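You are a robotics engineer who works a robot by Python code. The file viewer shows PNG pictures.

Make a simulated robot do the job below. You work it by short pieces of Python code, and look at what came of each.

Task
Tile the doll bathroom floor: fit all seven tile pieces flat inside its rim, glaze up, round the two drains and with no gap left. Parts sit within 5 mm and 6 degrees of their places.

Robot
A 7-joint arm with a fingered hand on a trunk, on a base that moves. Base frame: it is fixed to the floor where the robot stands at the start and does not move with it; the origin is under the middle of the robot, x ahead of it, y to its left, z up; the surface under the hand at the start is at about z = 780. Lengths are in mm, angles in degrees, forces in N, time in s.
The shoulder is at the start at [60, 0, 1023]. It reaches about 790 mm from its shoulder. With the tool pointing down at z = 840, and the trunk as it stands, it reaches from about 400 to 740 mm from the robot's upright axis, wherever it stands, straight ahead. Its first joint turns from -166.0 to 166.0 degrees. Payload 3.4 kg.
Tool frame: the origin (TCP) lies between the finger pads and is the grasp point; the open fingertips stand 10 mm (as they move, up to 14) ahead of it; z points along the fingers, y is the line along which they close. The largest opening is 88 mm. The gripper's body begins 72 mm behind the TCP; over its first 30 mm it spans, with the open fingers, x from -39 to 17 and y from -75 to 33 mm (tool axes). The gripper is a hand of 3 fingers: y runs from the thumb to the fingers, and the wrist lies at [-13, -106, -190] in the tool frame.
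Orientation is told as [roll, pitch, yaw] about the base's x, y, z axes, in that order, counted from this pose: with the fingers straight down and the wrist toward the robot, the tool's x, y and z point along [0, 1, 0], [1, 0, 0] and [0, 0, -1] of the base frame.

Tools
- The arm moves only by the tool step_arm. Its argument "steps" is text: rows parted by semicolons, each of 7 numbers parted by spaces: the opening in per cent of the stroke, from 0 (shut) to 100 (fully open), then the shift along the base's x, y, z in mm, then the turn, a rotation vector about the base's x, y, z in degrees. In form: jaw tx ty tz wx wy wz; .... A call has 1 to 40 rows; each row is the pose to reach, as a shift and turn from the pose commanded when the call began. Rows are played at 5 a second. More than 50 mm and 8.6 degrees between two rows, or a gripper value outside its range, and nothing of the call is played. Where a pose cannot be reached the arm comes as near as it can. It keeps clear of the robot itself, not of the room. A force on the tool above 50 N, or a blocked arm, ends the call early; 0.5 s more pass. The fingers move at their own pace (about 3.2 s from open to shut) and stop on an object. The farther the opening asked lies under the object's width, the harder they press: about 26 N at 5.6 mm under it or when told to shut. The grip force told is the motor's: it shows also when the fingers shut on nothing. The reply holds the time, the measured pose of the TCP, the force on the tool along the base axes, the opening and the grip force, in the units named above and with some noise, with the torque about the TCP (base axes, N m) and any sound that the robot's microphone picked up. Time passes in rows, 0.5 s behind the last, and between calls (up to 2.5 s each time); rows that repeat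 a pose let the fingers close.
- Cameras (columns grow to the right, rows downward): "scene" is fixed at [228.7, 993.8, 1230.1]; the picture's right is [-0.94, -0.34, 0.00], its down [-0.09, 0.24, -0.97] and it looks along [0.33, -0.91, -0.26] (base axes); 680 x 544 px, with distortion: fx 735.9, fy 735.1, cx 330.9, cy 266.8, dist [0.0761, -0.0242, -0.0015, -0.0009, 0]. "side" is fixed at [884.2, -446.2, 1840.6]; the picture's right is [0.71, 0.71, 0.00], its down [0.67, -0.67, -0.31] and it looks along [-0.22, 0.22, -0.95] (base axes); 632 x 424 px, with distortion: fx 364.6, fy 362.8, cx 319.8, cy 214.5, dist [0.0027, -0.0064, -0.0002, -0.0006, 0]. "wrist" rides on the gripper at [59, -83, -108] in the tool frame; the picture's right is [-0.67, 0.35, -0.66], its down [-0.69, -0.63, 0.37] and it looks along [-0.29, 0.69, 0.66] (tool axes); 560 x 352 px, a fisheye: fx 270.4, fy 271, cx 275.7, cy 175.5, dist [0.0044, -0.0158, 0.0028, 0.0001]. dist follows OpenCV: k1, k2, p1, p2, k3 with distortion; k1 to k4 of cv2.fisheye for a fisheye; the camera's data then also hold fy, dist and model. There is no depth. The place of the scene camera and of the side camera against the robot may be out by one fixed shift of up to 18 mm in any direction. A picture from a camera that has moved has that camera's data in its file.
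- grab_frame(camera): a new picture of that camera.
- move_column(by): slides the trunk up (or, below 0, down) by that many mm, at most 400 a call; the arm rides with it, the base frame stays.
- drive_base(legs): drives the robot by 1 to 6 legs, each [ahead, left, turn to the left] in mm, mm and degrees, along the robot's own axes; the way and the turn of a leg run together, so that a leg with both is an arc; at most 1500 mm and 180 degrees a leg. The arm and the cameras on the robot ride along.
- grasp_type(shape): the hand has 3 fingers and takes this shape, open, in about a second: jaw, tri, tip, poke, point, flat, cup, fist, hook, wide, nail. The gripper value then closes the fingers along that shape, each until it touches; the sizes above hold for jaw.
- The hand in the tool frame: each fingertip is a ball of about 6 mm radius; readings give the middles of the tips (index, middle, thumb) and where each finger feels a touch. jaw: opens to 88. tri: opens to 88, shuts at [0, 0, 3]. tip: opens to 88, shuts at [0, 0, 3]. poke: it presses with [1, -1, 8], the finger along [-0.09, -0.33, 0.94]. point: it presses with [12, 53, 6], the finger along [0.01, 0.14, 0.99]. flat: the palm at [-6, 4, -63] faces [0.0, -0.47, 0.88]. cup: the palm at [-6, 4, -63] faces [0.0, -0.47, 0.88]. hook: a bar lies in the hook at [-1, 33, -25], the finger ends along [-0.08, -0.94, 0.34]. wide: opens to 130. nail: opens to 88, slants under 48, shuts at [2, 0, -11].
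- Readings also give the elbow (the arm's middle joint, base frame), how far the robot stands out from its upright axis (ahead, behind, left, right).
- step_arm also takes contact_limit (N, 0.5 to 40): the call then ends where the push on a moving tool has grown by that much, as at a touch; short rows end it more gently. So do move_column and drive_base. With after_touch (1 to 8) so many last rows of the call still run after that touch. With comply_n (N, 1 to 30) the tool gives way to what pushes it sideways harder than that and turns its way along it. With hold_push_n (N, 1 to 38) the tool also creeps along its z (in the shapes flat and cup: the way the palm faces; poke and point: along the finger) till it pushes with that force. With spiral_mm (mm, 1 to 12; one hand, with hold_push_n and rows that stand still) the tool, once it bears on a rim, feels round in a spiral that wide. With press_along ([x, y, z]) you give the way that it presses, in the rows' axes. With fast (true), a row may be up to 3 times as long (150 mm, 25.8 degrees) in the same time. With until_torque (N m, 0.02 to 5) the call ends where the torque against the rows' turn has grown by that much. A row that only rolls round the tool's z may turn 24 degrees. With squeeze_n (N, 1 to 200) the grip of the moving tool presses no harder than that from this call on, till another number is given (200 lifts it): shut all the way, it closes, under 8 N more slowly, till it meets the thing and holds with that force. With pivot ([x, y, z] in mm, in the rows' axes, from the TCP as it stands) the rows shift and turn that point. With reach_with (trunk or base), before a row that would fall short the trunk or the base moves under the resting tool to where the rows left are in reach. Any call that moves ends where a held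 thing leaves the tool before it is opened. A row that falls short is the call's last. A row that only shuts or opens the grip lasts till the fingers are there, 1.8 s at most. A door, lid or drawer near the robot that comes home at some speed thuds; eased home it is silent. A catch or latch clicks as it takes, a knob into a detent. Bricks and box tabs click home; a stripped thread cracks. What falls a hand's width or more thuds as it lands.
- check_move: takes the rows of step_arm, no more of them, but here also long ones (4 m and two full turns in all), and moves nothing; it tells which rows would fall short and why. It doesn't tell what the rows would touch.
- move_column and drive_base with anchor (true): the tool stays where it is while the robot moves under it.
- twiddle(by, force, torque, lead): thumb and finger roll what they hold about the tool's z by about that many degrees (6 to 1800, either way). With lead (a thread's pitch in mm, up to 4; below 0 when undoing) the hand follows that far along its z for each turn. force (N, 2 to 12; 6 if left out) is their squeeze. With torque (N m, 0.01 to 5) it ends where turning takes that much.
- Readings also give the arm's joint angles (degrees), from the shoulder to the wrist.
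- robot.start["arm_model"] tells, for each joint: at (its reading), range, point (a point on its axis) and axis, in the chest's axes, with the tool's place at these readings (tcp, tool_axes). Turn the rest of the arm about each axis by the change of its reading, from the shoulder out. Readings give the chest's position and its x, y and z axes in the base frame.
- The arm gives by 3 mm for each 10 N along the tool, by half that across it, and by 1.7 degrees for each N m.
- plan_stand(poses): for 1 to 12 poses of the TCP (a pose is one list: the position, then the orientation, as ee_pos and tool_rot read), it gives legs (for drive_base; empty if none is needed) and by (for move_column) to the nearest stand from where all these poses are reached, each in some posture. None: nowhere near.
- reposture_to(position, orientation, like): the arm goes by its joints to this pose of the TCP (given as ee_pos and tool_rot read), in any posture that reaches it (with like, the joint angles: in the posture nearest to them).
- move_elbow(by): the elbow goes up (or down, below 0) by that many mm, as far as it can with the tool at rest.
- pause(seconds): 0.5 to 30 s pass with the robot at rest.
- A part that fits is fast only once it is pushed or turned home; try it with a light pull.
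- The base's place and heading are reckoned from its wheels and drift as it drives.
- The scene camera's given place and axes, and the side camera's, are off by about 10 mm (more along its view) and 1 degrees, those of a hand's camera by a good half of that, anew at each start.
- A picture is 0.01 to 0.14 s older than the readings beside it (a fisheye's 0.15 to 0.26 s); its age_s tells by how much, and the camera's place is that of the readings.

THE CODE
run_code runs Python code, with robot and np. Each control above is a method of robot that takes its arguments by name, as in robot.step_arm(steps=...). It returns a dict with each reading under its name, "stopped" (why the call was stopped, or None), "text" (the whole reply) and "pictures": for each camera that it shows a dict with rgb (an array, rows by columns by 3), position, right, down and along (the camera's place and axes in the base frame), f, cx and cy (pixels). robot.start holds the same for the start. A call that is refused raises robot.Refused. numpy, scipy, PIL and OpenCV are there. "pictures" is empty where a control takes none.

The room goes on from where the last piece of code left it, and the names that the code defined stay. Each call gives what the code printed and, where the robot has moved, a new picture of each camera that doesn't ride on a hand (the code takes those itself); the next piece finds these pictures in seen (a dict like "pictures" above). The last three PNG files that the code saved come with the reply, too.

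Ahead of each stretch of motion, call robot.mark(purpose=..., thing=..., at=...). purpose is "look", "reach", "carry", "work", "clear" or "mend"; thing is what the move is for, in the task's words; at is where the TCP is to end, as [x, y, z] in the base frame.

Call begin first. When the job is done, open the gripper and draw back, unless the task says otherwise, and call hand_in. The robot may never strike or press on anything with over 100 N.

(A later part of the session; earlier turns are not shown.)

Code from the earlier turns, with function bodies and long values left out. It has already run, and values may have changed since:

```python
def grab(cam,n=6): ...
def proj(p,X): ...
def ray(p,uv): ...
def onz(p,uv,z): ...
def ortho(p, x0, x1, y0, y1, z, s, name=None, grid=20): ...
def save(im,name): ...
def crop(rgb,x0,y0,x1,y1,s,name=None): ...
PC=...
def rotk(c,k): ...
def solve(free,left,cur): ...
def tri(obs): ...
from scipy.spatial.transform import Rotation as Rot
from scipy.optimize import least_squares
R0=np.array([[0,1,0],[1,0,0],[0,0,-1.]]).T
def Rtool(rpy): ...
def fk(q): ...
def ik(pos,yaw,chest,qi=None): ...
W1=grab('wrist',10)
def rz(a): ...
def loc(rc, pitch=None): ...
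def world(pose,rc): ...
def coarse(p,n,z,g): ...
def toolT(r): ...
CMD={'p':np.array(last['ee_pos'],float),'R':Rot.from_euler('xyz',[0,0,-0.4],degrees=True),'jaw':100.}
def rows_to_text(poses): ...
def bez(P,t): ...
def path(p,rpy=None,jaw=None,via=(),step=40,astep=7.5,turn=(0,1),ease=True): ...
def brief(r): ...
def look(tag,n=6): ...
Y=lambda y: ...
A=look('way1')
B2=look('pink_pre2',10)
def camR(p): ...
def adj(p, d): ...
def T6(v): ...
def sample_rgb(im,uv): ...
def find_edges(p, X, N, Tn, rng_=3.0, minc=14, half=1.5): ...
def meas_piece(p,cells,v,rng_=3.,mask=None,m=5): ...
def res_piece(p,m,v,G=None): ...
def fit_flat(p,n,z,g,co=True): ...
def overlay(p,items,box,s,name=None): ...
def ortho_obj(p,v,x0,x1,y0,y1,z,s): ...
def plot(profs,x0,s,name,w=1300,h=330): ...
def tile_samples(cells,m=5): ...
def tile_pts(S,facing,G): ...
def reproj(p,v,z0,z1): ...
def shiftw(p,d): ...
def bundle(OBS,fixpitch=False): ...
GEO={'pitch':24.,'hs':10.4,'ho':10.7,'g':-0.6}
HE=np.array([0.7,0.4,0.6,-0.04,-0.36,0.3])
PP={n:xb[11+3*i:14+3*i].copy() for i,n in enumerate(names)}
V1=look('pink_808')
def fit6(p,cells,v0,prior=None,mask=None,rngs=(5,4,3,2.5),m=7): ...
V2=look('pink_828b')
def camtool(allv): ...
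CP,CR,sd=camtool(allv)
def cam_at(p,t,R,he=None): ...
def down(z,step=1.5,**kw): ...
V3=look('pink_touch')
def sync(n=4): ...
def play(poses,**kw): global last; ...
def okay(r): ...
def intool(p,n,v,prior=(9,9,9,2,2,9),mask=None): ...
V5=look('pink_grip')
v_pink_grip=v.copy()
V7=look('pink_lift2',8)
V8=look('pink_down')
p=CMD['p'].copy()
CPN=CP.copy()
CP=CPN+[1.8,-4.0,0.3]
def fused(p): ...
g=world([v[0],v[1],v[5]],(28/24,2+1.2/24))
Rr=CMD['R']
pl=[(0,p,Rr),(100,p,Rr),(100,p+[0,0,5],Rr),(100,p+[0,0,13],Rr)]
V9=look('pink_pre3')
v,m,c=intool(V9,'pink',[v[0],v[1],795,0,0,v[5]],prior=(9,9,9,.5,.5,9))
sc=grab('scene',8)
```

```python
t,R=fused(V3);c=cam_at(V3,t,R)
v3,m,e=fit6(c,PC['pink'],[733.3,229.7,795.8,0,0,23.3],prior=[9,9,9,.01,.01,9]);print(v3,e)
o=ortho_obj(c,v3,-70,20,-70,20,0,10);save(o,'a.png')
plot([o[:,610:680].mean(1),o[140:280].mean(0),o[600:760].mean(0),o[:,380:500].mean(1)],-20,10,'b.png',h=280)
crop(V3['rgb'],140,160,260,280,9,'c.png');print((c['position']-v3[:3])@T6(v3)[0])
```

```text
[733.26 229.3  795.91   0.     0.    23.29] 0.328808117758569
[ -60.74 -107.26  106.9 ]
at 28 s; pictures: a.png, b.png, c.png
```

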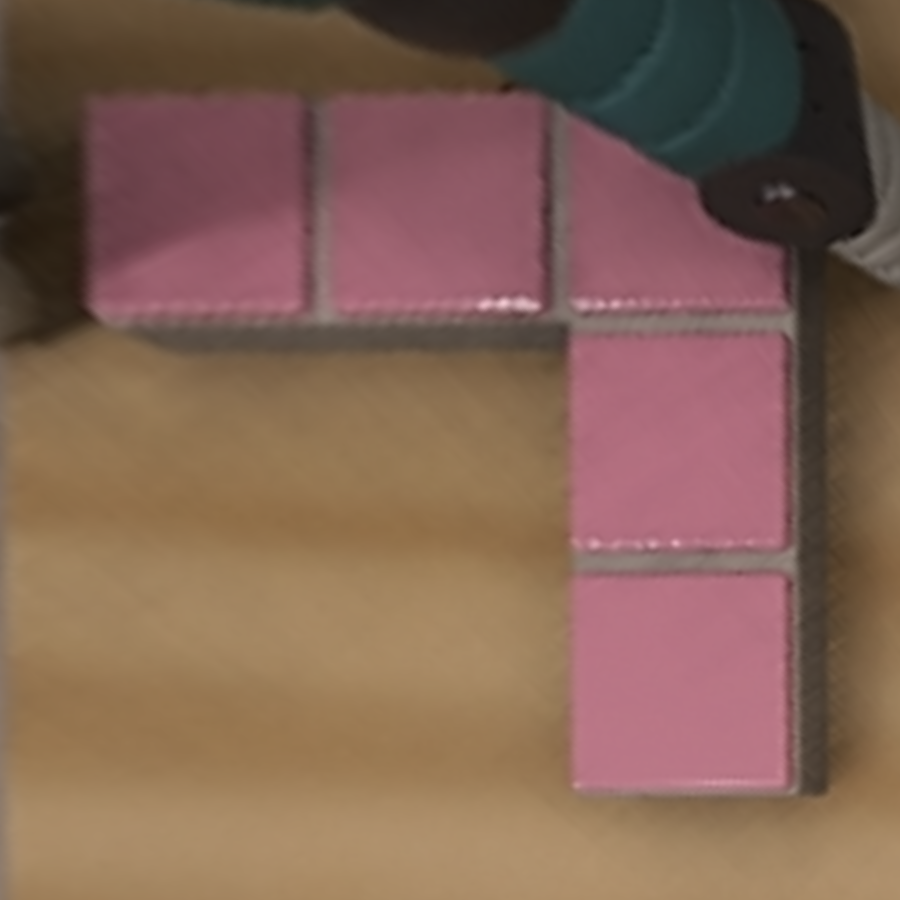

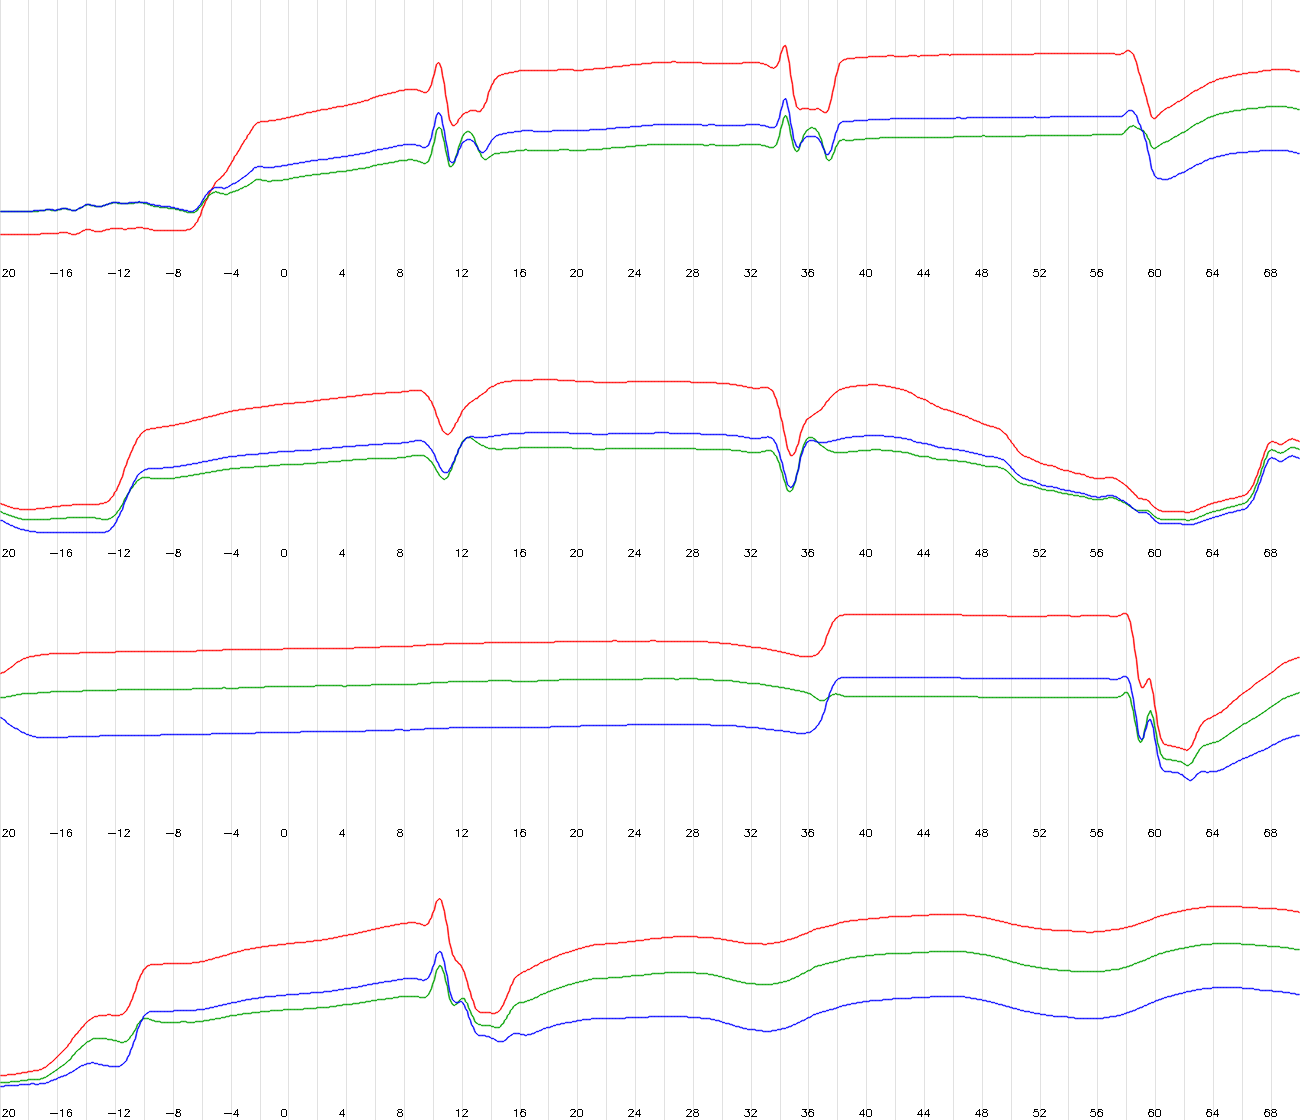

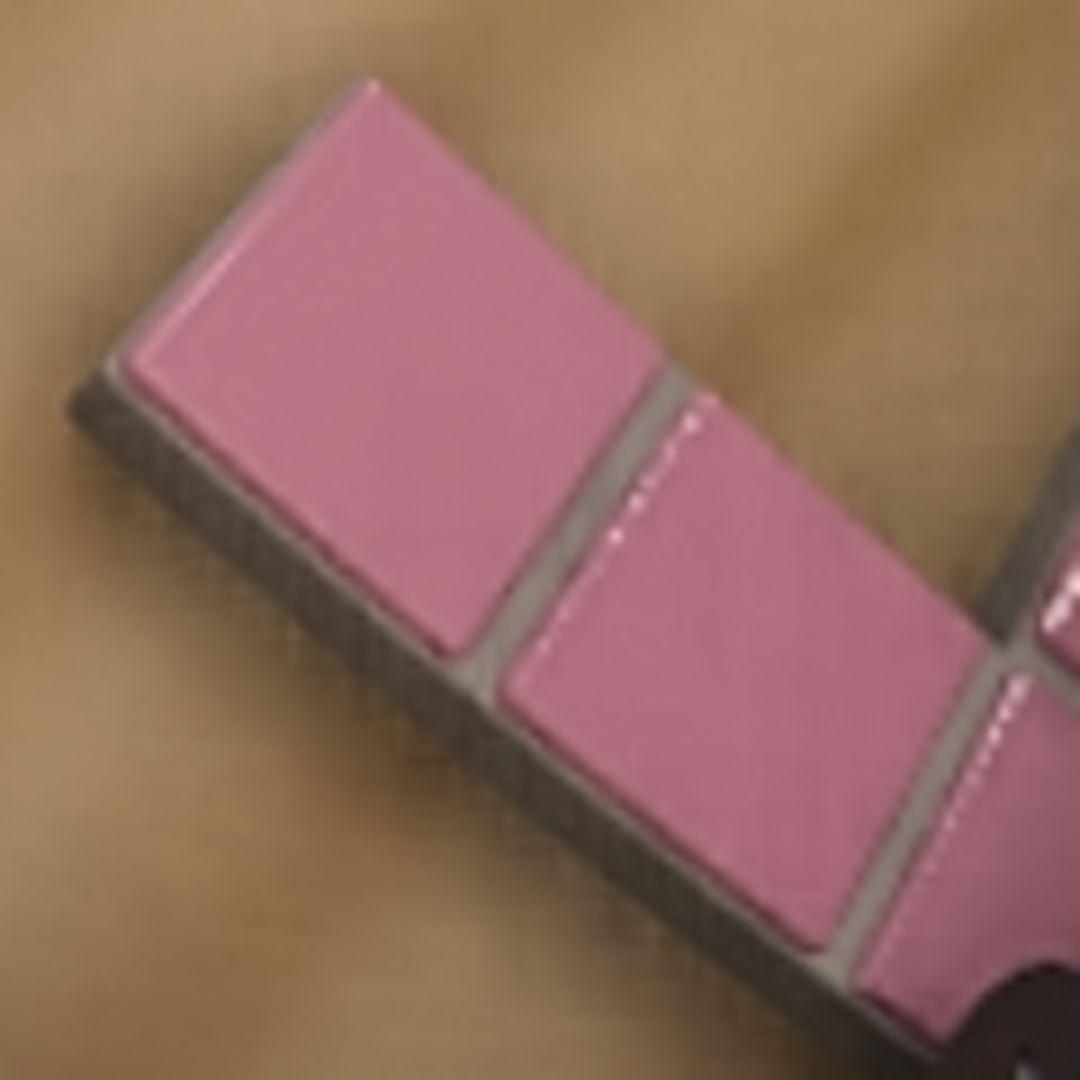

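```python
GRAY=np.array([139,126,119.]);GRAY/=np.linalg.norm(GRAY)
def profiles(p,X,N,Tn,L,half=1.2):
    uv=proj(p,X);tv=proj(p,X+Tn)-uv;nv=proj(p,X+N)-uv
    n=np.c_[-tv[:,1],tv[:,0]];n/=np.linalg.norm(n,axis=1,keepdims=True);n*=np.sign((n*nv).sum(1))[:,None]
    s=np.arange(-L,L+.01,0.25);a=np.linspace(-half,half,7)
    Q=uv[:,None,None]+s[None,:,None,None]*n[:,None,None]+a[None,None,:,None]*tv[:,None,None]
    H,Wd=p['rgb'].shape[:2]
    ok=(uv[:,0]>6)&(uv[:,0]<Wd-7)&(uv[:,1]>6)&(uv[:,1]<H-7)
    if p['model']=='fisheye': ok&=np.hypot(uv[:,0]-p['cx'],uv[:,1]-p['cy'])<285
    return uv,n,s,sample_rgb(p['rgb'],Q).mean(2),ok
def peak(gr,s,rg,mins):
    # gr: gradient rows (positive at the edge)
    w=gr*(np.abs(s)<=rg)*np.exp(-.5*(s/(1.2*rg))**2);k=w.argmax(1);off=np.full(len(gr),np.nan)
    for i,j in enumerate(k):
        while 0<j<len(s)-1 and (gr[i,j+1]>gr[i,j] or gr[i,j-1]>gr[i,j]): j+=1 if gr[i,j+1]>gr[i,j-1] else -1
        if abs(s[j])>rg or gr[i,j]<mins[i]: continue
        a=b=j;h=gr[i,j]*.5
        while a>0 and gr[i,a-1]>h and j-a<6:a-=1
        while b<len(s)-1 and gr[i,b+1]>h and b-j<6:b+=1
        ww=gr[i,a:b+1]-h;off[i]=(ww*s[a:b+1]).sum()/ww.sum()
    return off
COL={'pink':[181,113,131],'blue':[72,104,160],'yellow':[200,165,70],'green':[92,133,74],'teal':[48,115,112],'purple':[130,85,160],'white':[215,200,195]}
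def meas_piece(p,n_,v,rg=3.,mask=None,m=7):
    cells=PC[n_];R,t=T6(v);S=tile_samples(cells,m)
    N=np.c_[S[:,2:4],np.zeros(len(S))]@R.T;Tn=np.cross(R[:,2],N)
    X=tile_pts(S,np.zeros(len(S)),GEO)@R.T+t
    facing=(((p['position']-X)*N).sum(1)>0).astype(float)
    X=tile_pts(S,facing,GEO)@R.T+t
    uv,n,s,pr,ok=profiles(p,X,N,Tn,rg+2.5)
    col=np.array(COL[n_],float);u=col-GRAY*(col@GRAY) if n_!='white' else GRAY.copy();u/=np.linalg.norm(u)
    g=pr@u;ins=pr[:,:4].mean(1);lev=ins@u
    ca=(ins@col)/np.linalg.norm(ins,axis=1).clip(1)/np.linalg.norm(col)
    ok&=(ca>np.cos(np.radians(7)))&(np.linalg.norm(ins,axis=1)>(.45 if n_!='white' else .6)*np.linalg.norm(col))
    if mask is not None: ok&=~mask(uv)
    off=peak(-np.gradient(g,.25,axis=1),s,rg,np.maximum(3,(.12 if n_!='white' else .05)*lev));ok&=np.isfinite(off)
    return {'S':S[ok],'facing':facing[ok],'uv':(uv+n*off[:,None])[ok],'n':n[ok]}
GEO={'pitch':24.,'hf':10.8,'gf':0.,'ha':10.8,'ga':0.3,'di':0.}
def tile_pts(S,facing,G):
    n=S[:,2:4];t=np.c_[-n[:,1],n[:,0]];h=np.where(facing>0,G['hf'],G['ha']+G['di']*(1-S[:,5]))[:,None]
    return np.c_[S[:,:2]*G['pitch']+n*h+t*S[:,4:5],-np.where(facing>0,G['gf'],G['ga'])]
def fit6(p,n,v0,prior=None,mask=None,rngs=(6,4,2.5,1.5,1.5),m=7):
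    v=np.array(v0,float);v0=v.copy()
    for rg in rngs:
        ms=meas_piece(p,n,v,rg,mask,m)
        if len(ms['uv'])<10: return None,None,None
        f=lambda v:np.r_[rob(res_piece(p,ms,v),.15*rg),[] if prior is None else .5*(v-v0)/np.array(prior)]
        r=least_squares(f,v);v=r.x
    return v,ms,np.median(np.abs(res_piece(p,ms,v)))
def rob(e,c): return np.sign(e)*c*np.sqrt(np.log1p((e/c)**2))
OBS=[];flat=(30,30,2,.3,.3,9)
def camv(p,w=.6):
    t,R=fused(p)
    if 'cmd' in p and np.linalg.norm(p['cmd']['p']-t)<2.2:
        t=t*(1-w)+w*p['cmd']['p'];R=Rot.from_matrix(np.array([R,p['cmd']['R'].as_matrix()@R0])).mean().as_matrix()
    return t,R
W1['r']={'ee_pos':[660.4,-379.1,1182.0],'tool_rot':[0.1,0,-0.4]}
PP0={n:PP[n]+[1,-3.5,0] for n in PP}
for vn,p,ns in(('W1',W1,['teal','purple','white']),('A',A,['blue','yellow','pink','green','teal']),('B',B2,['blue','pink','yellow','green']),('V1',V1,['blue','pink','green']),('V2',V2,['blue','pink','green']),('V3',V3,['blue','pink','green']),('V5',V5,['blue','green']),('V7',V7,['blue','green','yellow']),('V9',V9,['blue','green','yellow','pink'])):
    t,R=camv(p);c=cam_at(p,t,R)
    for n in ns:
        g=PP0[n] if not(vn=='V9' and n=='pink') else [728.5,233.2,23.9]
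        v,m,e=fit6(c,n,[g[0],g[1],795,0,0,g[2]],prior=flat,rngs=(4,3,2,1.5,1.5) if vn!='W1' else (3,2,1.5,1.5))
        if v is None: continue
        print(vn,n,v.round(1),len(m['uv']),round(e,2)); OBS.append([vn,p,n,m,v,t,R])
overlay(V9,[('pts',o[3]['uv'],(0,255,255)) for o in OBS if o[0]=='V9'],(0,40,340,352),3.5,'a.png');
```

```text
W1 teal [796.8  28.3 796.5   0.1  -0.1  25.6] 131 0.21
W1 purple [724.3 -64.8 797.2   0.   -0.1  23.5] 140 0.35
W1 white [861.3 -79.7 795.7   0.   -0.   22.9] 140 0.09
A blue [609.7 176.5 797.5   0.1   0.   32.6] 140 0.22
A yellow [662.1  85.5 794.1   0.   -0.   23.4] 140 0.17
A pink [729.8 229.3 795.5   0.    0.1  23.9] 140 0.18
A green [779.4 119.5 796.3   0.    0.   23.5] 112 0.14
A teal [799.8  26.5 796.6  -0.    0.   25.2] 119 0.35
B blue [612.4 177.6 794.5  -0.   -0.1  32.6] 83 0.08
B pink [732.5 228.6 794.1   0.1   0.1  23.5] 140 0.13
B yellow [664.6  85.1 792.8  -0.   -0.   23.7] 41 0.13
B green [782.1 120.  793.3  -0.   -0.   23.5] 20 0.06
V1 blue [611.9 176.7 795.8   0.    0.   32.8] 95 0.05
V1 pink [732.1 228.3 795.5   0.1   0.1  24. ] 131 0.23
V2 blue [611.9 176.  796.    0.    0.   32.8] 99 0.06
V2 pink [732.1 227.6 795.3   0.1   0.1  23.9] 136 0.26
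V2 green [782.1 118.8 794.6  -0.   -0.   23.6] 10 0.04
V3 blue [612.5 177.9 796.3   0.1  -0.   32.7] 119 0.08
V3 pink [732.5 229.1 796.2   0.1   0.1  23.9] 126 0.37
V5 blue [611.4 178.3 795.6   0.1  -0.   32.6] 118 0.06
V7 blue [612.  177.4 796.5   0.   -0.   32.7] 102 0.08
V7 green [782.2 119.9 794.8   0.   -0.   23.6] 17 0.02
V7 yellow [664.5  84.9 795.    0.    0.   23.6] 14 0.02
V9 blue [611.1 177.4 795.4   0.    0.   32.7] 19 0.03
V9 green [780.7 120.3 793.8  -0.   -0.   23.6] 20 0.05
V9 yellow [663.6  85.1 795.3   0.    0.1  23.5] 68 0.16
V9 pink [727.1 232.2 795.4   0.1   0.   24.5] 100 0.19
at 28 s; pictures: a.png
```

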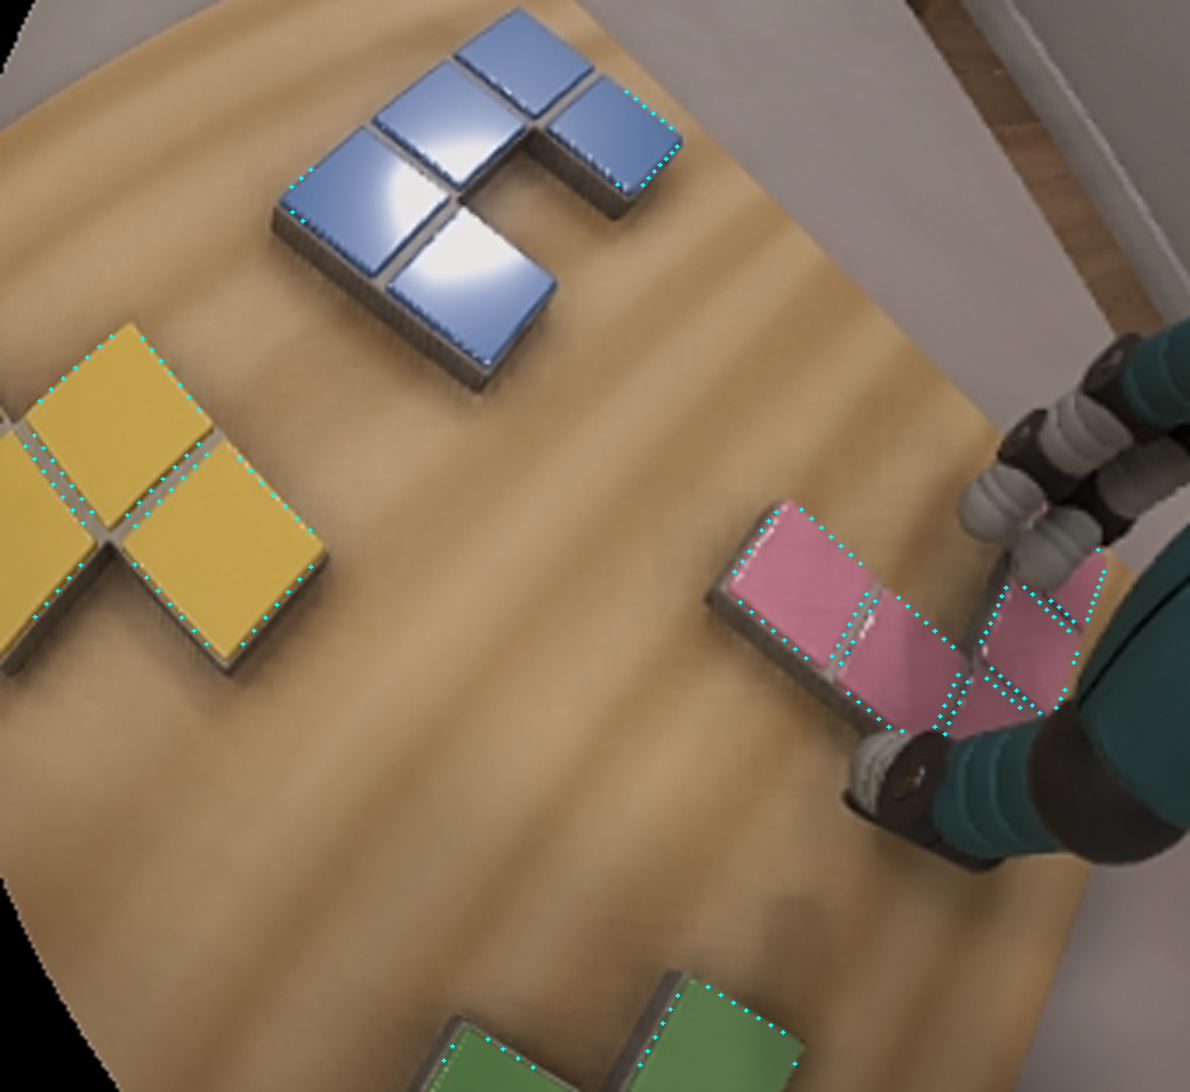

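```python
def meas_piece(p,n_,v,rg=3.,mask=None,m=7):
    cells=PC[n_];R,t=T6(v);S=tile_samples(cells,m)
    N=np.c_[S[:,2:4],np.zeros(len(S))]@R.T;Tn=np.cross(R[:,2],N)
    X=tile_pts(S,np.zeros(len(S)),GEO)@R.T+t
    facing=(((p['position']-X)*N).sum(1)>0).astype(float)
    X=tile_pts(S,facing,GEO)@R.T+t
    uv,n,s,pr,ok=profiles(p,X,N,Tn,rg+3)
    col=np.array(COL[n_],float);u=col-GRAY*(col@GRAY) if n_!='white' else GRAY.copy();u/=np.linalg.norm(u)
    g=pr@u;ins=pr[:,:4].mean(1);lev=ins@u
    if n_!='white':
        br=(pr@GRAY)/(ins@GRAY).clip(1)[:,None]
        g=np.where(facing[:,None]>0,g/br.clip(.6,1),g)
    ca=(ins@col)/np.linalg.norm(ins,axis=1).clip(1)/np.linalg.norm(col)
    ok&=(ca>np.cos(np.radians(7.5)))&(np.linalg.norm(ins,axis=1)>(.45 if n_!='white' else .6)*np.linalg.norm(col))
    if mask is not None: ok&=~mask(uv)
    off=peak(-np.gradient(g,.25,axis=1),s,rg,np.maximum(3,(.12 if n_!='white' else .05)*lev));ok&=np.isfinite(off)
    return {'S':S[ok],'facing':facing[ok],'uv':(uv+n*off[:,None])[ok],'n':n[ok]}
GK=['pitch','hf','gf','ha','ga','di']
def bundle(OBS,ps=2.):
    vs=list(dict.fromkeys(o[0] for o in OBS));key=lambda o:o[2]+('2' if o[0]=='V9' and o[2]=='pink' else '')
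    ks=list(dict.fromkeys(key(o) for o in OBS));b=13+3*len(ks)
    x0=np.r_[HE,795,[GEO[k] for k in GK],np.concatenate([[o[4][[0,1,5]] for o in OBS if key(o)==n][-1] for n in ks]),np.zeros(7*len(vs))]
    def f(x,show=False):
        out=[(x[:3]-HE[:3])/1.,x[3:6]/.5,[(x[7]-24)/ps]];cams={}
        for i,vn in enumerate(vs):
            out.append(x[b+7*i:b+7+7*i]/(np.array([1.2,1.2,.8,.1,.1,.12,.3]) if vn in('W1','A') else np.array([.6,.6,.5,.1,.1,.1,.03])))
        for o in OBS:
            vn,p,n,m,v,t,R=o;i=vs.index(vn);d=x[b+7*i:b+7+7*i]
            if vn not in cams: cams[vn]=cam_at(p,t+d[:3],Rot.from_rotvec(np.radians(d[3:6])).as_matrix()@R,x[:6])
            G=dict(zip(GK,x[7:13]));G['hf']+=d[6];G['ha']+=d[6];k=13+3*ks.index(key(o))
            e=res_piece(cams[vn],m,[x[k],x[k+1],x[6],0,0,x[k+2]],G)
            if show: print(vn,n,round(np.median(np.abs(e)),2),end='; ')
            out.append(rob(e,.3)/.3)
        return np.concatenate(out)
    r=least_squares(f,x0);x=r.x;sd=np.sqrt(np.diag(np.linalg.inv(r.jac.T@r.jac)));f(x,True)
    print('\nHE',x[:6],sd[:6],'\nz',GK,x[6:13],sd[6:13])
    for i,vn in enumerate(vs): print(vn,x[b+7*i:b+7+7*i])
    for i,n in enumerate(ks): print(n,x[13+3*i:16+3*i])
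    return x,{n:x[13+3*i:16+3*i] for i,n in enumerate(ks)}
GEO['gf']=0.6
for it in range(2):
    for o in OBS:
        v,m,e=fit6(cam_at(o[1],o[5],o[6]),o[2],o[4],prior=flat,rngs=(2,1.5,1.5))
        if v is not None: o[3],o[4]=m,v
    xb,pp=bundle(OBS);HE=xb[:6].copy();GEO=dict(zip(GK,xb[7:13]))
```

```text
W1 teal 0.3; W1 purple 0.34; W1 white 0.09; A blue 0.37; A yellow 0.16; A pink 0.44; A green 0.26; A teal 0.33; B blue 0.1; B pink 0.1; B yellow 0.33; B green 0.07; V1 blue 0.07; V1 pink 0.11; V2 blue 0.07; V2 pink 0.13; V2 green 0.08; V3 blue 0.1; V3 pink 0.13; V5 blue 0.08; V7 blue 0.04; V7 green 0.04; V7 yellow 0.13; V9 blue 0.15; V9 green 0.09; V9 yellow 0.14; V9 pink 0.12; 
HE [ 0.24 -0.31  0.51 -0.66 -0.1   0.68] [0.88 0.87 0.92 0.17 0.09 0.16] 
z ['pitch', 'hf', 'gf', 'ha', 'ga', 'di'] [2503.06   24.17   11.17 1710.01   11.21 1710.06   -0.33] [321.07   0.07   0.05 321.07   0.05 321.07   0.02]
W1 [ 0.63  0.55 -0.85 -0.11 -0.05 -0.04 -0.24]
A [ 0.05 -0.44  0.81  0.08  0.01  0.06 -0.31]
B [-0.59  0.14  1.94 -0.08  0.04  0.06 -0.01]
V1 [-0.09  0.41 -0.16  0.03 -0.   -0.14  0.  ]
V2 [-0.03  1.21 -0.11  0.03 -0.07 -0.08  0.  ]
V3 [-0.27 -0.71 -1.09 -0.04  0.03 -0.08  0.03]
V5 [ 0.59 -0.75 -0.45 -0.1   0.01  0.06 -0.02]
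V7 [-0.28  0.11 -0.51 -0.01 -0.07 -0.01 -0.04]
V9 [ 0.5  -0.44  0.41  0.    0.1   0.13  0.04]
teal [801.72  24.6   24.56]
purple [727.94 -66.68  22.83]
white [865.28 -83.54  21.98]
blue [611.07 179.33  31.77]
yellow [663.06  85.02  22.94]
pink [733.39 229.7   23.  ]
green [782.5  118.7   22.77]
pink2 [729.46 233.65  23.78]
W1 teal 0.31; W1 purple 0.35; W1 white 0.1; A blue 0.36; A yellow 0.13; A pink 36.03; A green 0.22; A teal 0.31; B blue 0.09; B pink 66.95; B yellow 0.23; B green 0.1; V1 blue 0.04; V1 pink 78.38; V2 blue 0.05; V2 pink 79.32; V2 green 0.06; V3 blue 0.07; V3 pink 92.02; V5 blue 0.07; V7 blue 0.06; V7 green 0.1; V7 yellow 0.05; V9 blue 0.08; V9 green 0.05; V9 yellow 0.16; V9 pink 48.47; 
HE [ 0.4  -0.42  0.71 -0.5  -0.15  0.68] [0.88 0.87 0.92 0.17 0.1  0.17] 
z ['pitch', 'hf', 'gf', 'ha', 'ga', 'di'] [4492.76   24.24   11.13 3699.47   11.07 3699.33   -0.33] [213.9    0.07   0.05 213.91   0.05 213.92   0.03]
W1 [ 0.25 -0.01 -0.94 -0.15 -0.04 -0.02 -0.19]
A [ 0.25 -0.84  0.84  0.04  0.01  0.04 -0.26]
B [-0.55  0.05  1.62 -0.05  0.1   0.03 -0.  ]
V1 [-0.14  0.6  -0.14  0.01  0.02 -0.07  0.  ]
V2 [-0.11  1.27 -0.29  0.06 -0.02 -0.07 -0.  ]
V3 [-0.11 -0.61 -0.71 -0.11 -0.01 -0.02  0.02]
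V5 [ 0.64 -0.75 -0.27 -0.1   0.    0.05  0.01]
V7 [-0.32  0.08 -0.67  0.04 -0.03 -0.02 -0.02]
V9 [ 0.48 -0.42  0.51 -0.    0.05  0.06 -0.  ]
teal [801.54  25.09  24.68]
purple [727.83 -66.4   23.04]
white [865.34 -82.86  22.14]
blue [610.57 179.6   31.91]
yellow [662.81  85.36  23.04]
pink [ 659.93  112.07 -150.67]
green [781.98 119.24  22.79]
pink2 [ 700.35  195.59 -899.51]
at 28 s; pictures: none, as the robot has not moved
```

```python
GEO={'pitch':24.15,'hf':11.1,'gf':0.3,'ha':11.1,'ga':0.3,'di':-.3,'df':0.};HE=np.array([0.7,0.4,0.6,-0.3,-0.2,0.4])
GK=['pitch','hf','gf','ha','df','di']
def tile_pts(S,facing,G):
    n=S[:,2:4];t=np.c_[-n[:,1],n[:,0]];h=np.where(facing>0,G['hf']+G['df']*(1-S[:,5]),G['ha']+G['di']*(1-S[:,5]))[:,None]
    return np.c_[S[:,:2]*G['pitch']+n*h+t*S[:,4:5],-np.where(facing>0,G['gf'],0.3)]
def bundle(OBS,ps=2.):
    vs=list(dict.fromkeys(o[0] for o in OBS));key=lambda o:o[2]+('2' if o[0]=='V9' and o[2]=='pink' else '')
    ks=list(dict.fromkeys(key(o) for o in OBS));b=13+3*len(ks)
    x0=np.r_[HE,795,[GEO[k] for k in GK],np.concatenate([[o[4][[0,1,5]] for o in OBS if key(o)==n][-1] for n in ks]),np.zeros(8*len(vs))]
    def f(x,show=False):
        out=[(x[:3]-HE[:3])/1.,x[3:6]/.5,[(x[7]-24)/ps]];cams={}
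        for i,vn in enumerate(vs):
            out.append(x[b+8*i:b+8+8*i]/(np.array([1.2,1.2,.8,.1,.1,.12,.3,.5]) if vn in('W1','A') else np.array([.6,.6,.5,.1,.1,.1,.03,.05])))
        for o in OBS:
            vn,p,n,m,v,t,R=o;i=vs.index(vn);d=x[b+8*i:b+8+8*i]
            if vn not in cams: cams[vn]=cam_at(p,t+d[:3],Rot.from_rotvec(np.radians(d[3:6])).as_matrix()@R,x[:6])
            G=dict(zip(GK,x[7:13]));G['hf']+=d[6];G['ha']+=d[6];G['di']+=d[7];G['df']+=d[7];k=13+3*ks.index(key(o))
            e=res_piece(cams[vn],m,[x[k],x[k+1],x[6],0,0,x[k+2]],G)
            if show: print(vn,n,round(np.median(np.abs(e)),2),end='; ')
            out.append(rob(e,.3)/.3)
        return np.concatenate(out)
    r=least_squares(f,x0);x=r.x;sd=np.sqrt(np.diag(np.linalg.inv(r.jac.T@r.jac)));f(x,True)
    print('\nHE',x[:6],sd[:6],'\nz',GK,x[6:13],sd[6:13])
    for i,vn in enumerate(vs): print(vn,x[b+8*i:b+8+8*i])
    for i,n in enumerate(ks): print(n,x[13+3*i:16+3*i])
    return x,{n:x[13+3*i:16+3*i] for i,n in enumerate(ks)}
PP0={'teal':[800,26,25.2],'purple':[725.5,-65,23.5],'white':[862,-80,22.8],'blue':[611.5,177.7,32.6],'yellow':[663.5,85.2,23.5],'pink':[732,229,23.7],'green':[781.5,119.8,23.5]}
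for o in OBS:
    vn,n=o[0],o[2];g=PP0[n] if not(vn=='V9' and n=='pink') else [727.5,232.5,24.3]
    v,m,e=fit6(cam_at(o[1],o[5],o[6]),n,[g[0],g[1],795,0,0,g[2]],prior=flat,rngs=(4,3,2,1.5,1.5) if vn!='W1' else (3,2,1.5,1.5))
    o[3],o[4]=m,v
OBS=[o for o in OBS if o[3] is not None]
xb,pp=bundle(OBS)
```

```text
W1 teal 0.13; W1 purple 0.09; W1 white 0.22; A blue 0.14; A yellow 0.32; A pink 0.17; A green 0.15; A teal 0.09; B blue 0.11; B pink 0.11; B yellow 0.19; B green 0.1; V1 blue 0.07; V1 pink 0.1; V2 blue 0.07; V2 pink 0.13; V2 green 0.11; V3 blue 0.08; V3 pink 0.12; V5 blue 0.05; V7 blue 0.04; V7 green 0.05; V7 yellow 0.02; V9 blue 0.04; V9 green 0.07; V9 yellow 0.09; V9 pink 0.13; 
HE [ 0.2  -0.55  0.6  -0.61 -0.16  0.62] [0.88 0.87 0.92 0.17 0.09 0.16] 
z ['pitch', 'hf', 'gf', 'ha', 'df', 'di'] [795.02  23.87  11.04   0.56  10.95  -0.15  -0.21] [1.11 0.07 0.05 0.08 0.05 0.03 0.03]
W1 [ 0.58  0.39 -0.08 -0.03 -0.06 -0.02  0.36 -1.8 ]
A [ 0.32  0.88 -0.03 -0.   -0.1   0.01  0.24 -0.96]
B [-0.56  0.11  1.52 -0.09  0.04  0.06  0.02 -0.03]
V1 [-0.1   0.34 -0.22  0.03  0.   -0.14  0.    0.02]
V2 [-0.04  1.15 -0.19  0.01 -0.06 -0.07 -0.01  0.03]
V3 [-0.36 -0.83 -0.74 -0.02  0.03 -0.07  0.01  0.02]
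V5 [ 0.45 -0.85 -0.25 -0.07  0.05  0.07 -0.03 -0.03]
V7 [-0.3   0.01 -0.65  0.   -0.06  0.01 -0.02 -0.05]
V9 [ 0.69 -0.24  0.57  0.02  0.08  0.1   0.03  0.06]
teal [801.08  25.6   24.8 ]
purple [727.68 -66.08  23.16]
white [864.08 -82.89  22.31]
blue [611.82 178.23  31.93]
yellow [663.41  85.04  22.94]
pink [732.76 228.21  23.  ]
green [781.44 118.72  23.02]
pink2 [728.92 232.09  23.73]
at 28 s; pictures: none, as the robot has not moved
```

```python
import io,contextlib
with contextlib.redirect_stdout(io.StringIO()): xb,pp=bundle(OBS,.002)
HE=xb[:6].copy();GEO=dict(zip(GK,xb[7:13]));ZT=xb[6];print(HE,GEO,ZT);PP=pp
g=pp['pink2'];v,m,c=intool(V9,'pink',[g[0],g[1],ZT,0,0,g[2]],prior=(30,30,.7,.2,.2,9))
g=world([v[0],v[1],v[5]],(27.5/24,2));print(g)
robot.mark(purpose='mend',thing='pink tile piece',at=[g[0],g[1],796])
Rg=Y(v[5]+90)
pl=[(CMD['jaw'],np.r_[g,z],Rg) for z in(811,806,802,800,798.5,797.5,796.5,795.5,794.5,793.5,792.5,791.5)]
r=play(pl,contact_limit=2)
V10=look('pink_touch2');v,m,c=intool(V10,'pink',v,prior=(9,9,9,3,3,9))
overlay(c,[('pts',m['uv'],(0,255,255))],(140,130,360,330),5,'a.png');
sc=grab('scene',8);crop(sc['rgb'],150,350,240,430,11,'b.png');
```

```text
[ 0.58 -0.23  0.8  -0.6  -0.15  0.63] {'pitch': np.float64(23.9999056808928), 'hf': np.float64(11.081969754547808), 'gf': np.float64(0.5597381432327839), 'ha': np.float64(11.015143233347), 'df': np.float64(-0.14852619734126637), 'di': np.float64(-0.20991248869811643)} 794.2652408565198
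Traceback (most recent call last):
  File "code29", line 4, in <module>
    g=pp['pink2'];v,m,c=intool(V9,'pink',[g[0],g[1],ZT,0,0,g[2]],prior=(30,30,.7,.2,.2,9))
                        ~~~~~~^^^^^^^^^^^^^^^^^^^^^^^^^^^^^^^^^^^^^^^^^^^^^^^^^^^^^^^^^^^^
  File "code19", line 27, in intool
    c=cam_at(p,t,R);v,m,e=fit6(c,PC[n],v,prior=prior,mask=mask)
                          ~~~~^^^^^^^^^^^^^^^^^^^^^^^^^^^^^^^^^
  File "code26", line 45, in fit6
    ms=meas_piece(p,n,v,rg,mask,m)
  File "code27", line 3, in meas_piece
    cells=PC[n_];R,t=T6(v);S=tile_samples(cells,m)
          ~~^^^^
TypeError: unhashable type: 'list'
at 28 s; pictures: none, as the robot has not moved
```

```python
def intool(p,n,v,prior=(9,9,9,2,2,9),mask=None,rngs=(6,4,2.5,1.5,1.5)):
    t,R=CMD['p'],CMD['R'].as_matrix()@R0
    c=cam_at(p,t,R);v,m,e=fit6(c,n,v,prior=prior,mask=mask,rngs=rngs)
    Ro,to=T6(v);tips=(np.array(p['r']['fingertips'])@R.T+t-to)@Ro
    print(n,'pose',v,'err',round(e,2),len(m['uv']),'\n tips in piece frame',tips.round(1).tolist());return v,m,c
g=pp['pink2'];v,m,c=intool(V9,'pink',[g[0],g[1],ZT,0,0,g[2]],prior=(30,30,.7,.2,.2,9))
g=world([v[0],v[1],v[5]],(27.5/24,2));print(g)
assert np.linalg.norm(g-CMD['p'][:2])<5
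robot.mark(purpose='mend',thing='pink tile piece',at=[g[0],g[1],796])
Rg=Y(v[5]+90)
pl=[(CMD['jaw'],np.r_[g,z],Rg) for z in(811,806,802,800,798.5,797.5,796.5,795.5,794.5,793.5,792.5,791.5)]
r=play(pl,contact_limit=2)
V10=look('pink_touch2');v,m,c=intool(V10,'pink',v,prior=(9,9,9,3,3,9))
overlay(c,[('pts',m['uv'],(0,255,255))],(140,130,360,330),5,'a.png');
sc=grab('scene',8);crop(sc['rgb'],150,350,240,430,11,'b.png');
```

```text
pink pose [728.29 233.23 794.15  -0.04   0.08  23.57] err 0.11 105 
 tips in piece frame [[-32.9, -23.6, 18.7], [-18.6, -24.1, 18.8], [-28.0, -75.3, 20.5]]
[722.27 178.24]
t 30.3 pos [722.6, 178.4, 795.9] rot [0.0, 0.1, 113.4] F [0.6, 0.3, -0.2] w 41.9 gf 0.0 
  tips [[4.4, 26.5, 2.9], [-9.0, 27.4, 2.8], [0.5, -27.1, 1.8]] q [-18.2, 69.4, 28.3, 71.0, 16.4, 40.1, -98.0] trunk [-583.0, 7.0] stop stopped in row 11: the force on the tool changed by as much as was asked; the commanded pose now lies on the row's line, as far along as the tool got
  > joints allow a turn about the tool's z of: [180.0, -40.0]
  > stopped in row 11: the force on the tool changed by as much as was asked; the commanded pose now lies on the row's line, as far along as the tool got
  sync [722.19 178.47 795.96] [0.56 0.36 0.28]
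pink pose [727.91 233.29 794.94  -0.21   0.62  24.25] err 0.11 86 
 tips in piece frame [[-31.8, -21.1, -2.3], [-18.4, -20.3, -2.1], [-28.5, -74.7, -1.4]]
at 30 s; pictures: scene, side, a.png, b.png
```

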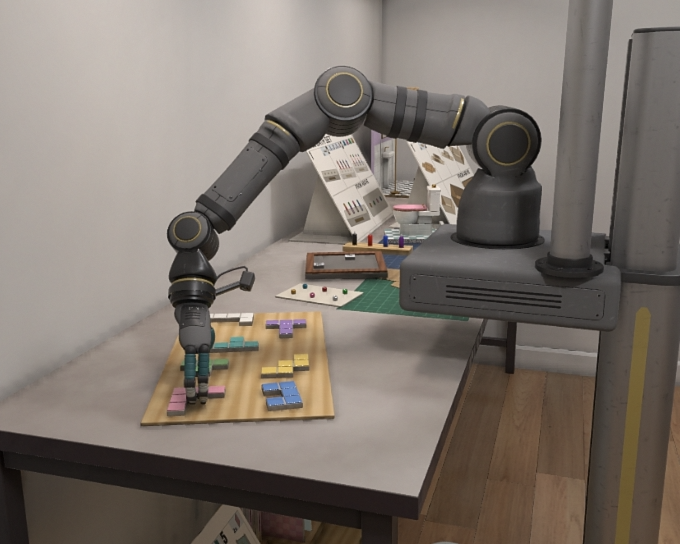

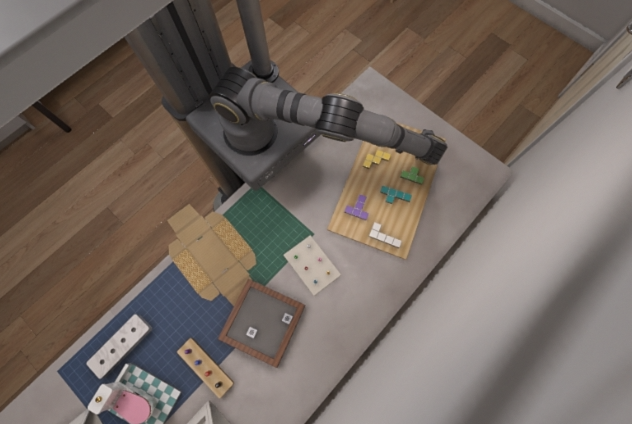

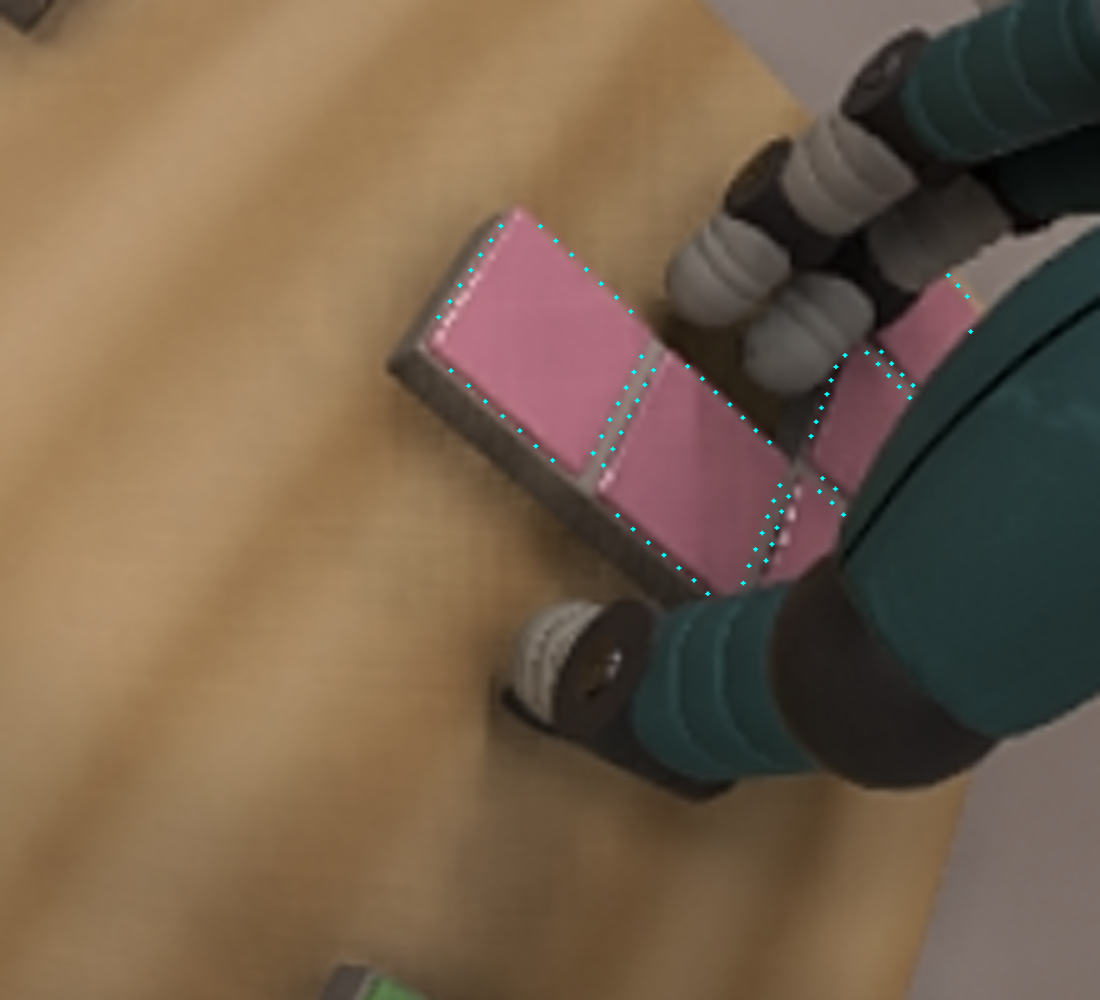

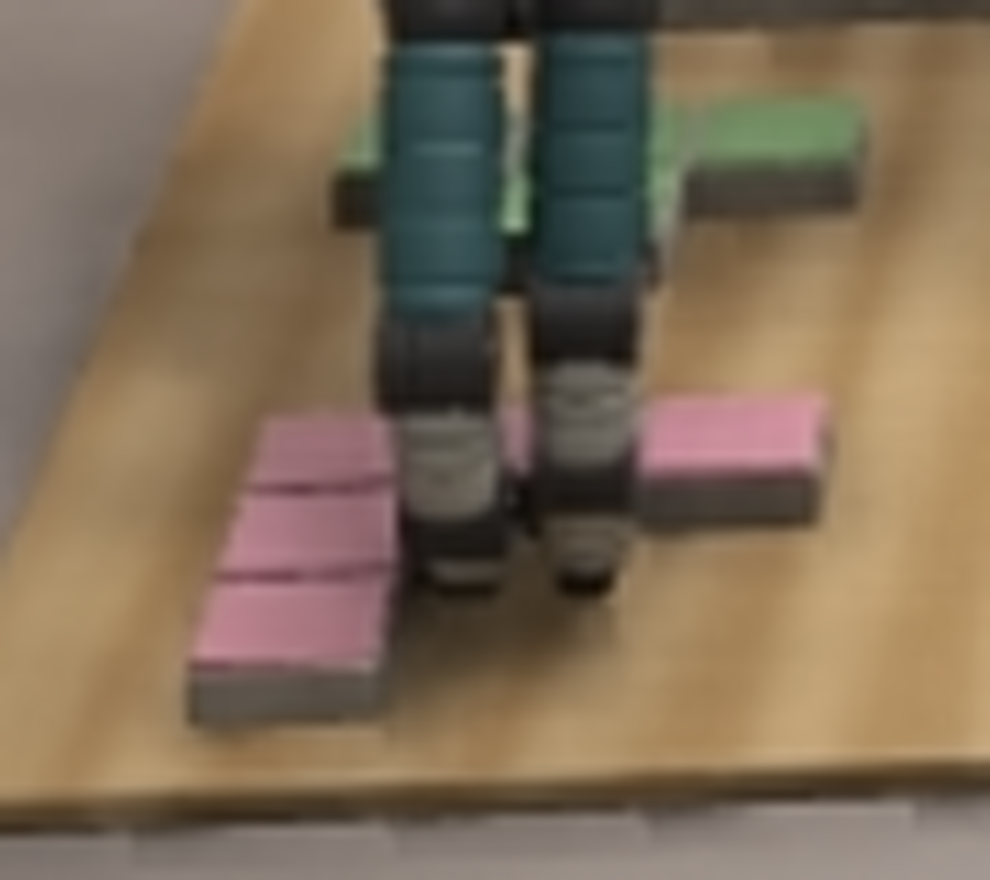

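```python
p=CMD['p'].copy();p[2]=795.6;Rg=CMD['R']
r=play([(j,p,Rg) for j in(42,36,31,27,23,23)],squeeze_n=14)
V11=look('pink_grip2');v,m,c=intool(V11,'pink',v,prior=(9,9,9,9,9,9))
overlay(c,[('pts',m['uv'],(0,255,255))],(140,130,360,330),5,'a.png');
```

```text
t 32.2 pos [723.5, 177.5, 795.0] rot [-0.1, 0.1, 113.4] F [0.4, 0.2, 0.0] w 23.8 gf 14.2 
  tips [[4.4, 16.9, 3.4], [-9.5, 18.0, 1.5], [-0.4, -14.2, 0.3]] q [-18.2, 69.4, 28.3, 71.2, 16.4, 39.9, -98.0] trunk [-583.0, 7.0] stop None
  > mean force: [-0.09, -0.04, 0.28]
  > touch: [[4.9, 12.9, 3.3], [-9.6, 13.4, 1.7], [1.5, -10.2, 1.2]]
  > joints allow a turn about the tool's z of: [180.0, -40.0]
pink pose [727.56 234.71 795.6    0.17   0.32  25.14] err 0.12 59 
 tips in piece frame [[-32.7, -31.6, -3.5], [-18.8, -30.9, -1.5], [-28.7, -62.8, -0.3]]
at 32 s; pictures: scene, side, a.png
```

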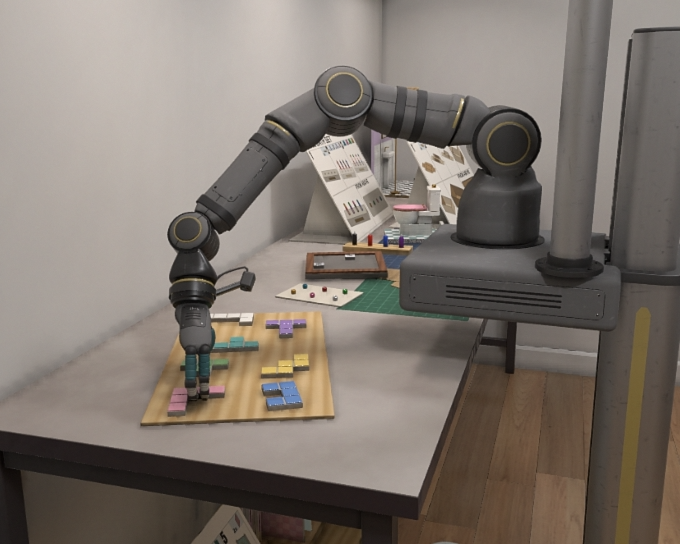

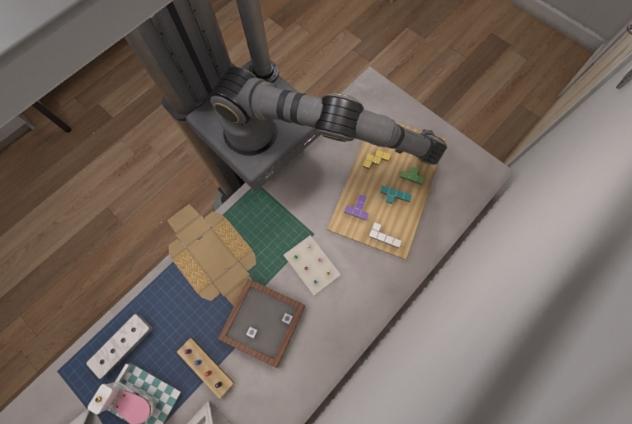

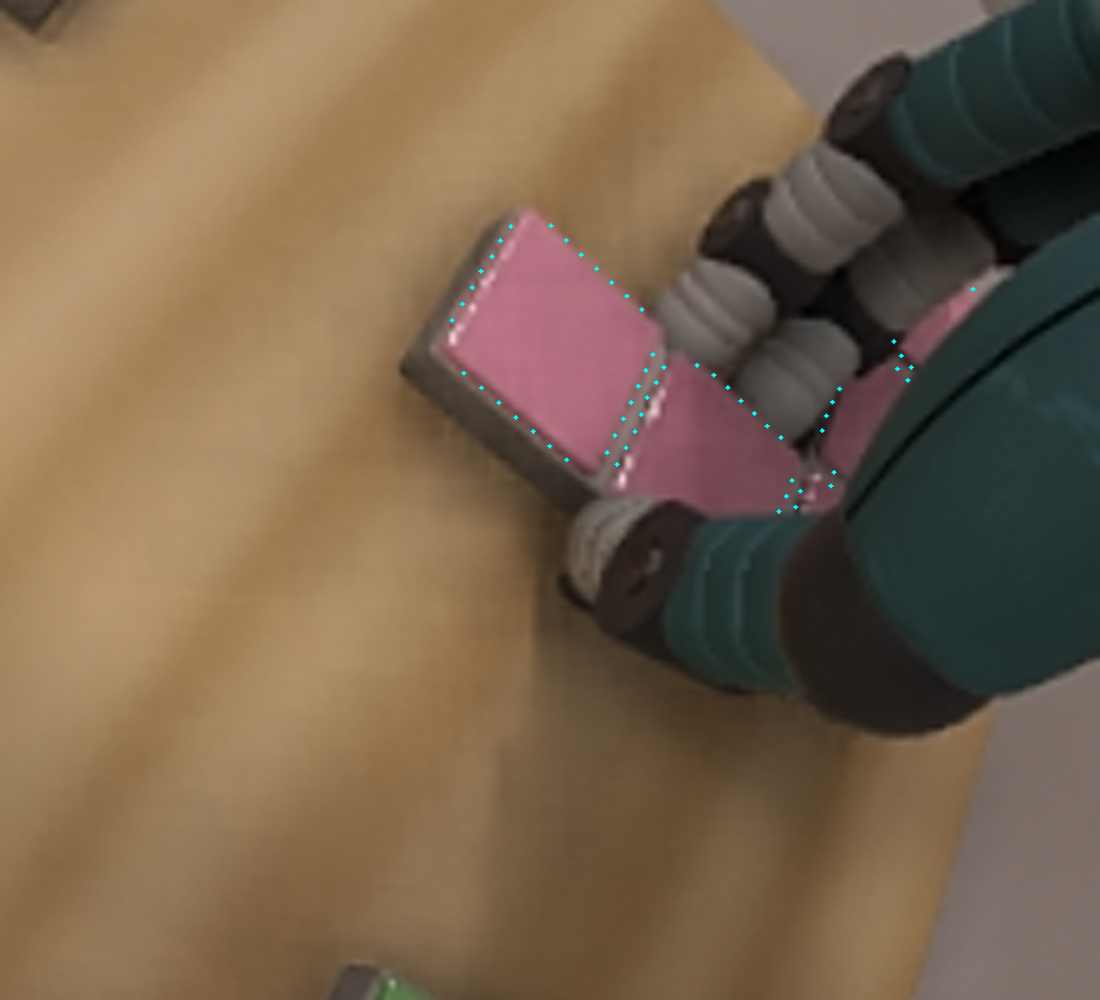

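```python
robot.mark(purpose='carry',thing='pink tile piece',at=[735,-570,806])
p=CMD['p'].copy();vg=v.copy()
r=play([(23,p+[0,0,d],CMD['R']) for d in(2,6,12,18)])
V12=look('pink_lift3');v,m,c=intool(V12,'pink',vg+[0,0,18,0,0,0],prior=(9,9,9,9,9,9))
overlay(c,[('pts',m['uv'],(0,255,255))],(140,130,360,330),5,'a.png');
sc=grab('scene',4);crop(sc['rgb'],150,340,240,420,11,'b.png');
```

```text
t 33.5 pos [721.4, 179.5, 813.2] rot [0.0, 0.2, 113.4] F [0.3, -0.5, -0.2] w 23.2 gf 13.7 
  tips [[5.4, 16.9, 3.6], [-8.4, 18.4, 2.4], [0.9, -14.4, 0.9]] q [-17.9, 66.5, 28.6, 72.9, 16.4, 40.8, -96.7] trunk [-583.0, 7.0] stop None
  > touch: [[5.2, 13.0, 3.7], [-9.1, 14.3, 1.6], [1.3, -9.5, 1.8]]
  > joints allow a turn about the tool's z of: [180.0, -40.0]
pink pose [727.17 234.35 811.99  -1.18   1.22  25.38] err 0.1 57 
 tips in piece frame [[-33.3, -31.2, -3.3], [-19.5, -30.2, -1.8], [-29.8, -62.7, -1.2]]
at 34 s; pictures: scene, side, a.png, b.png
```

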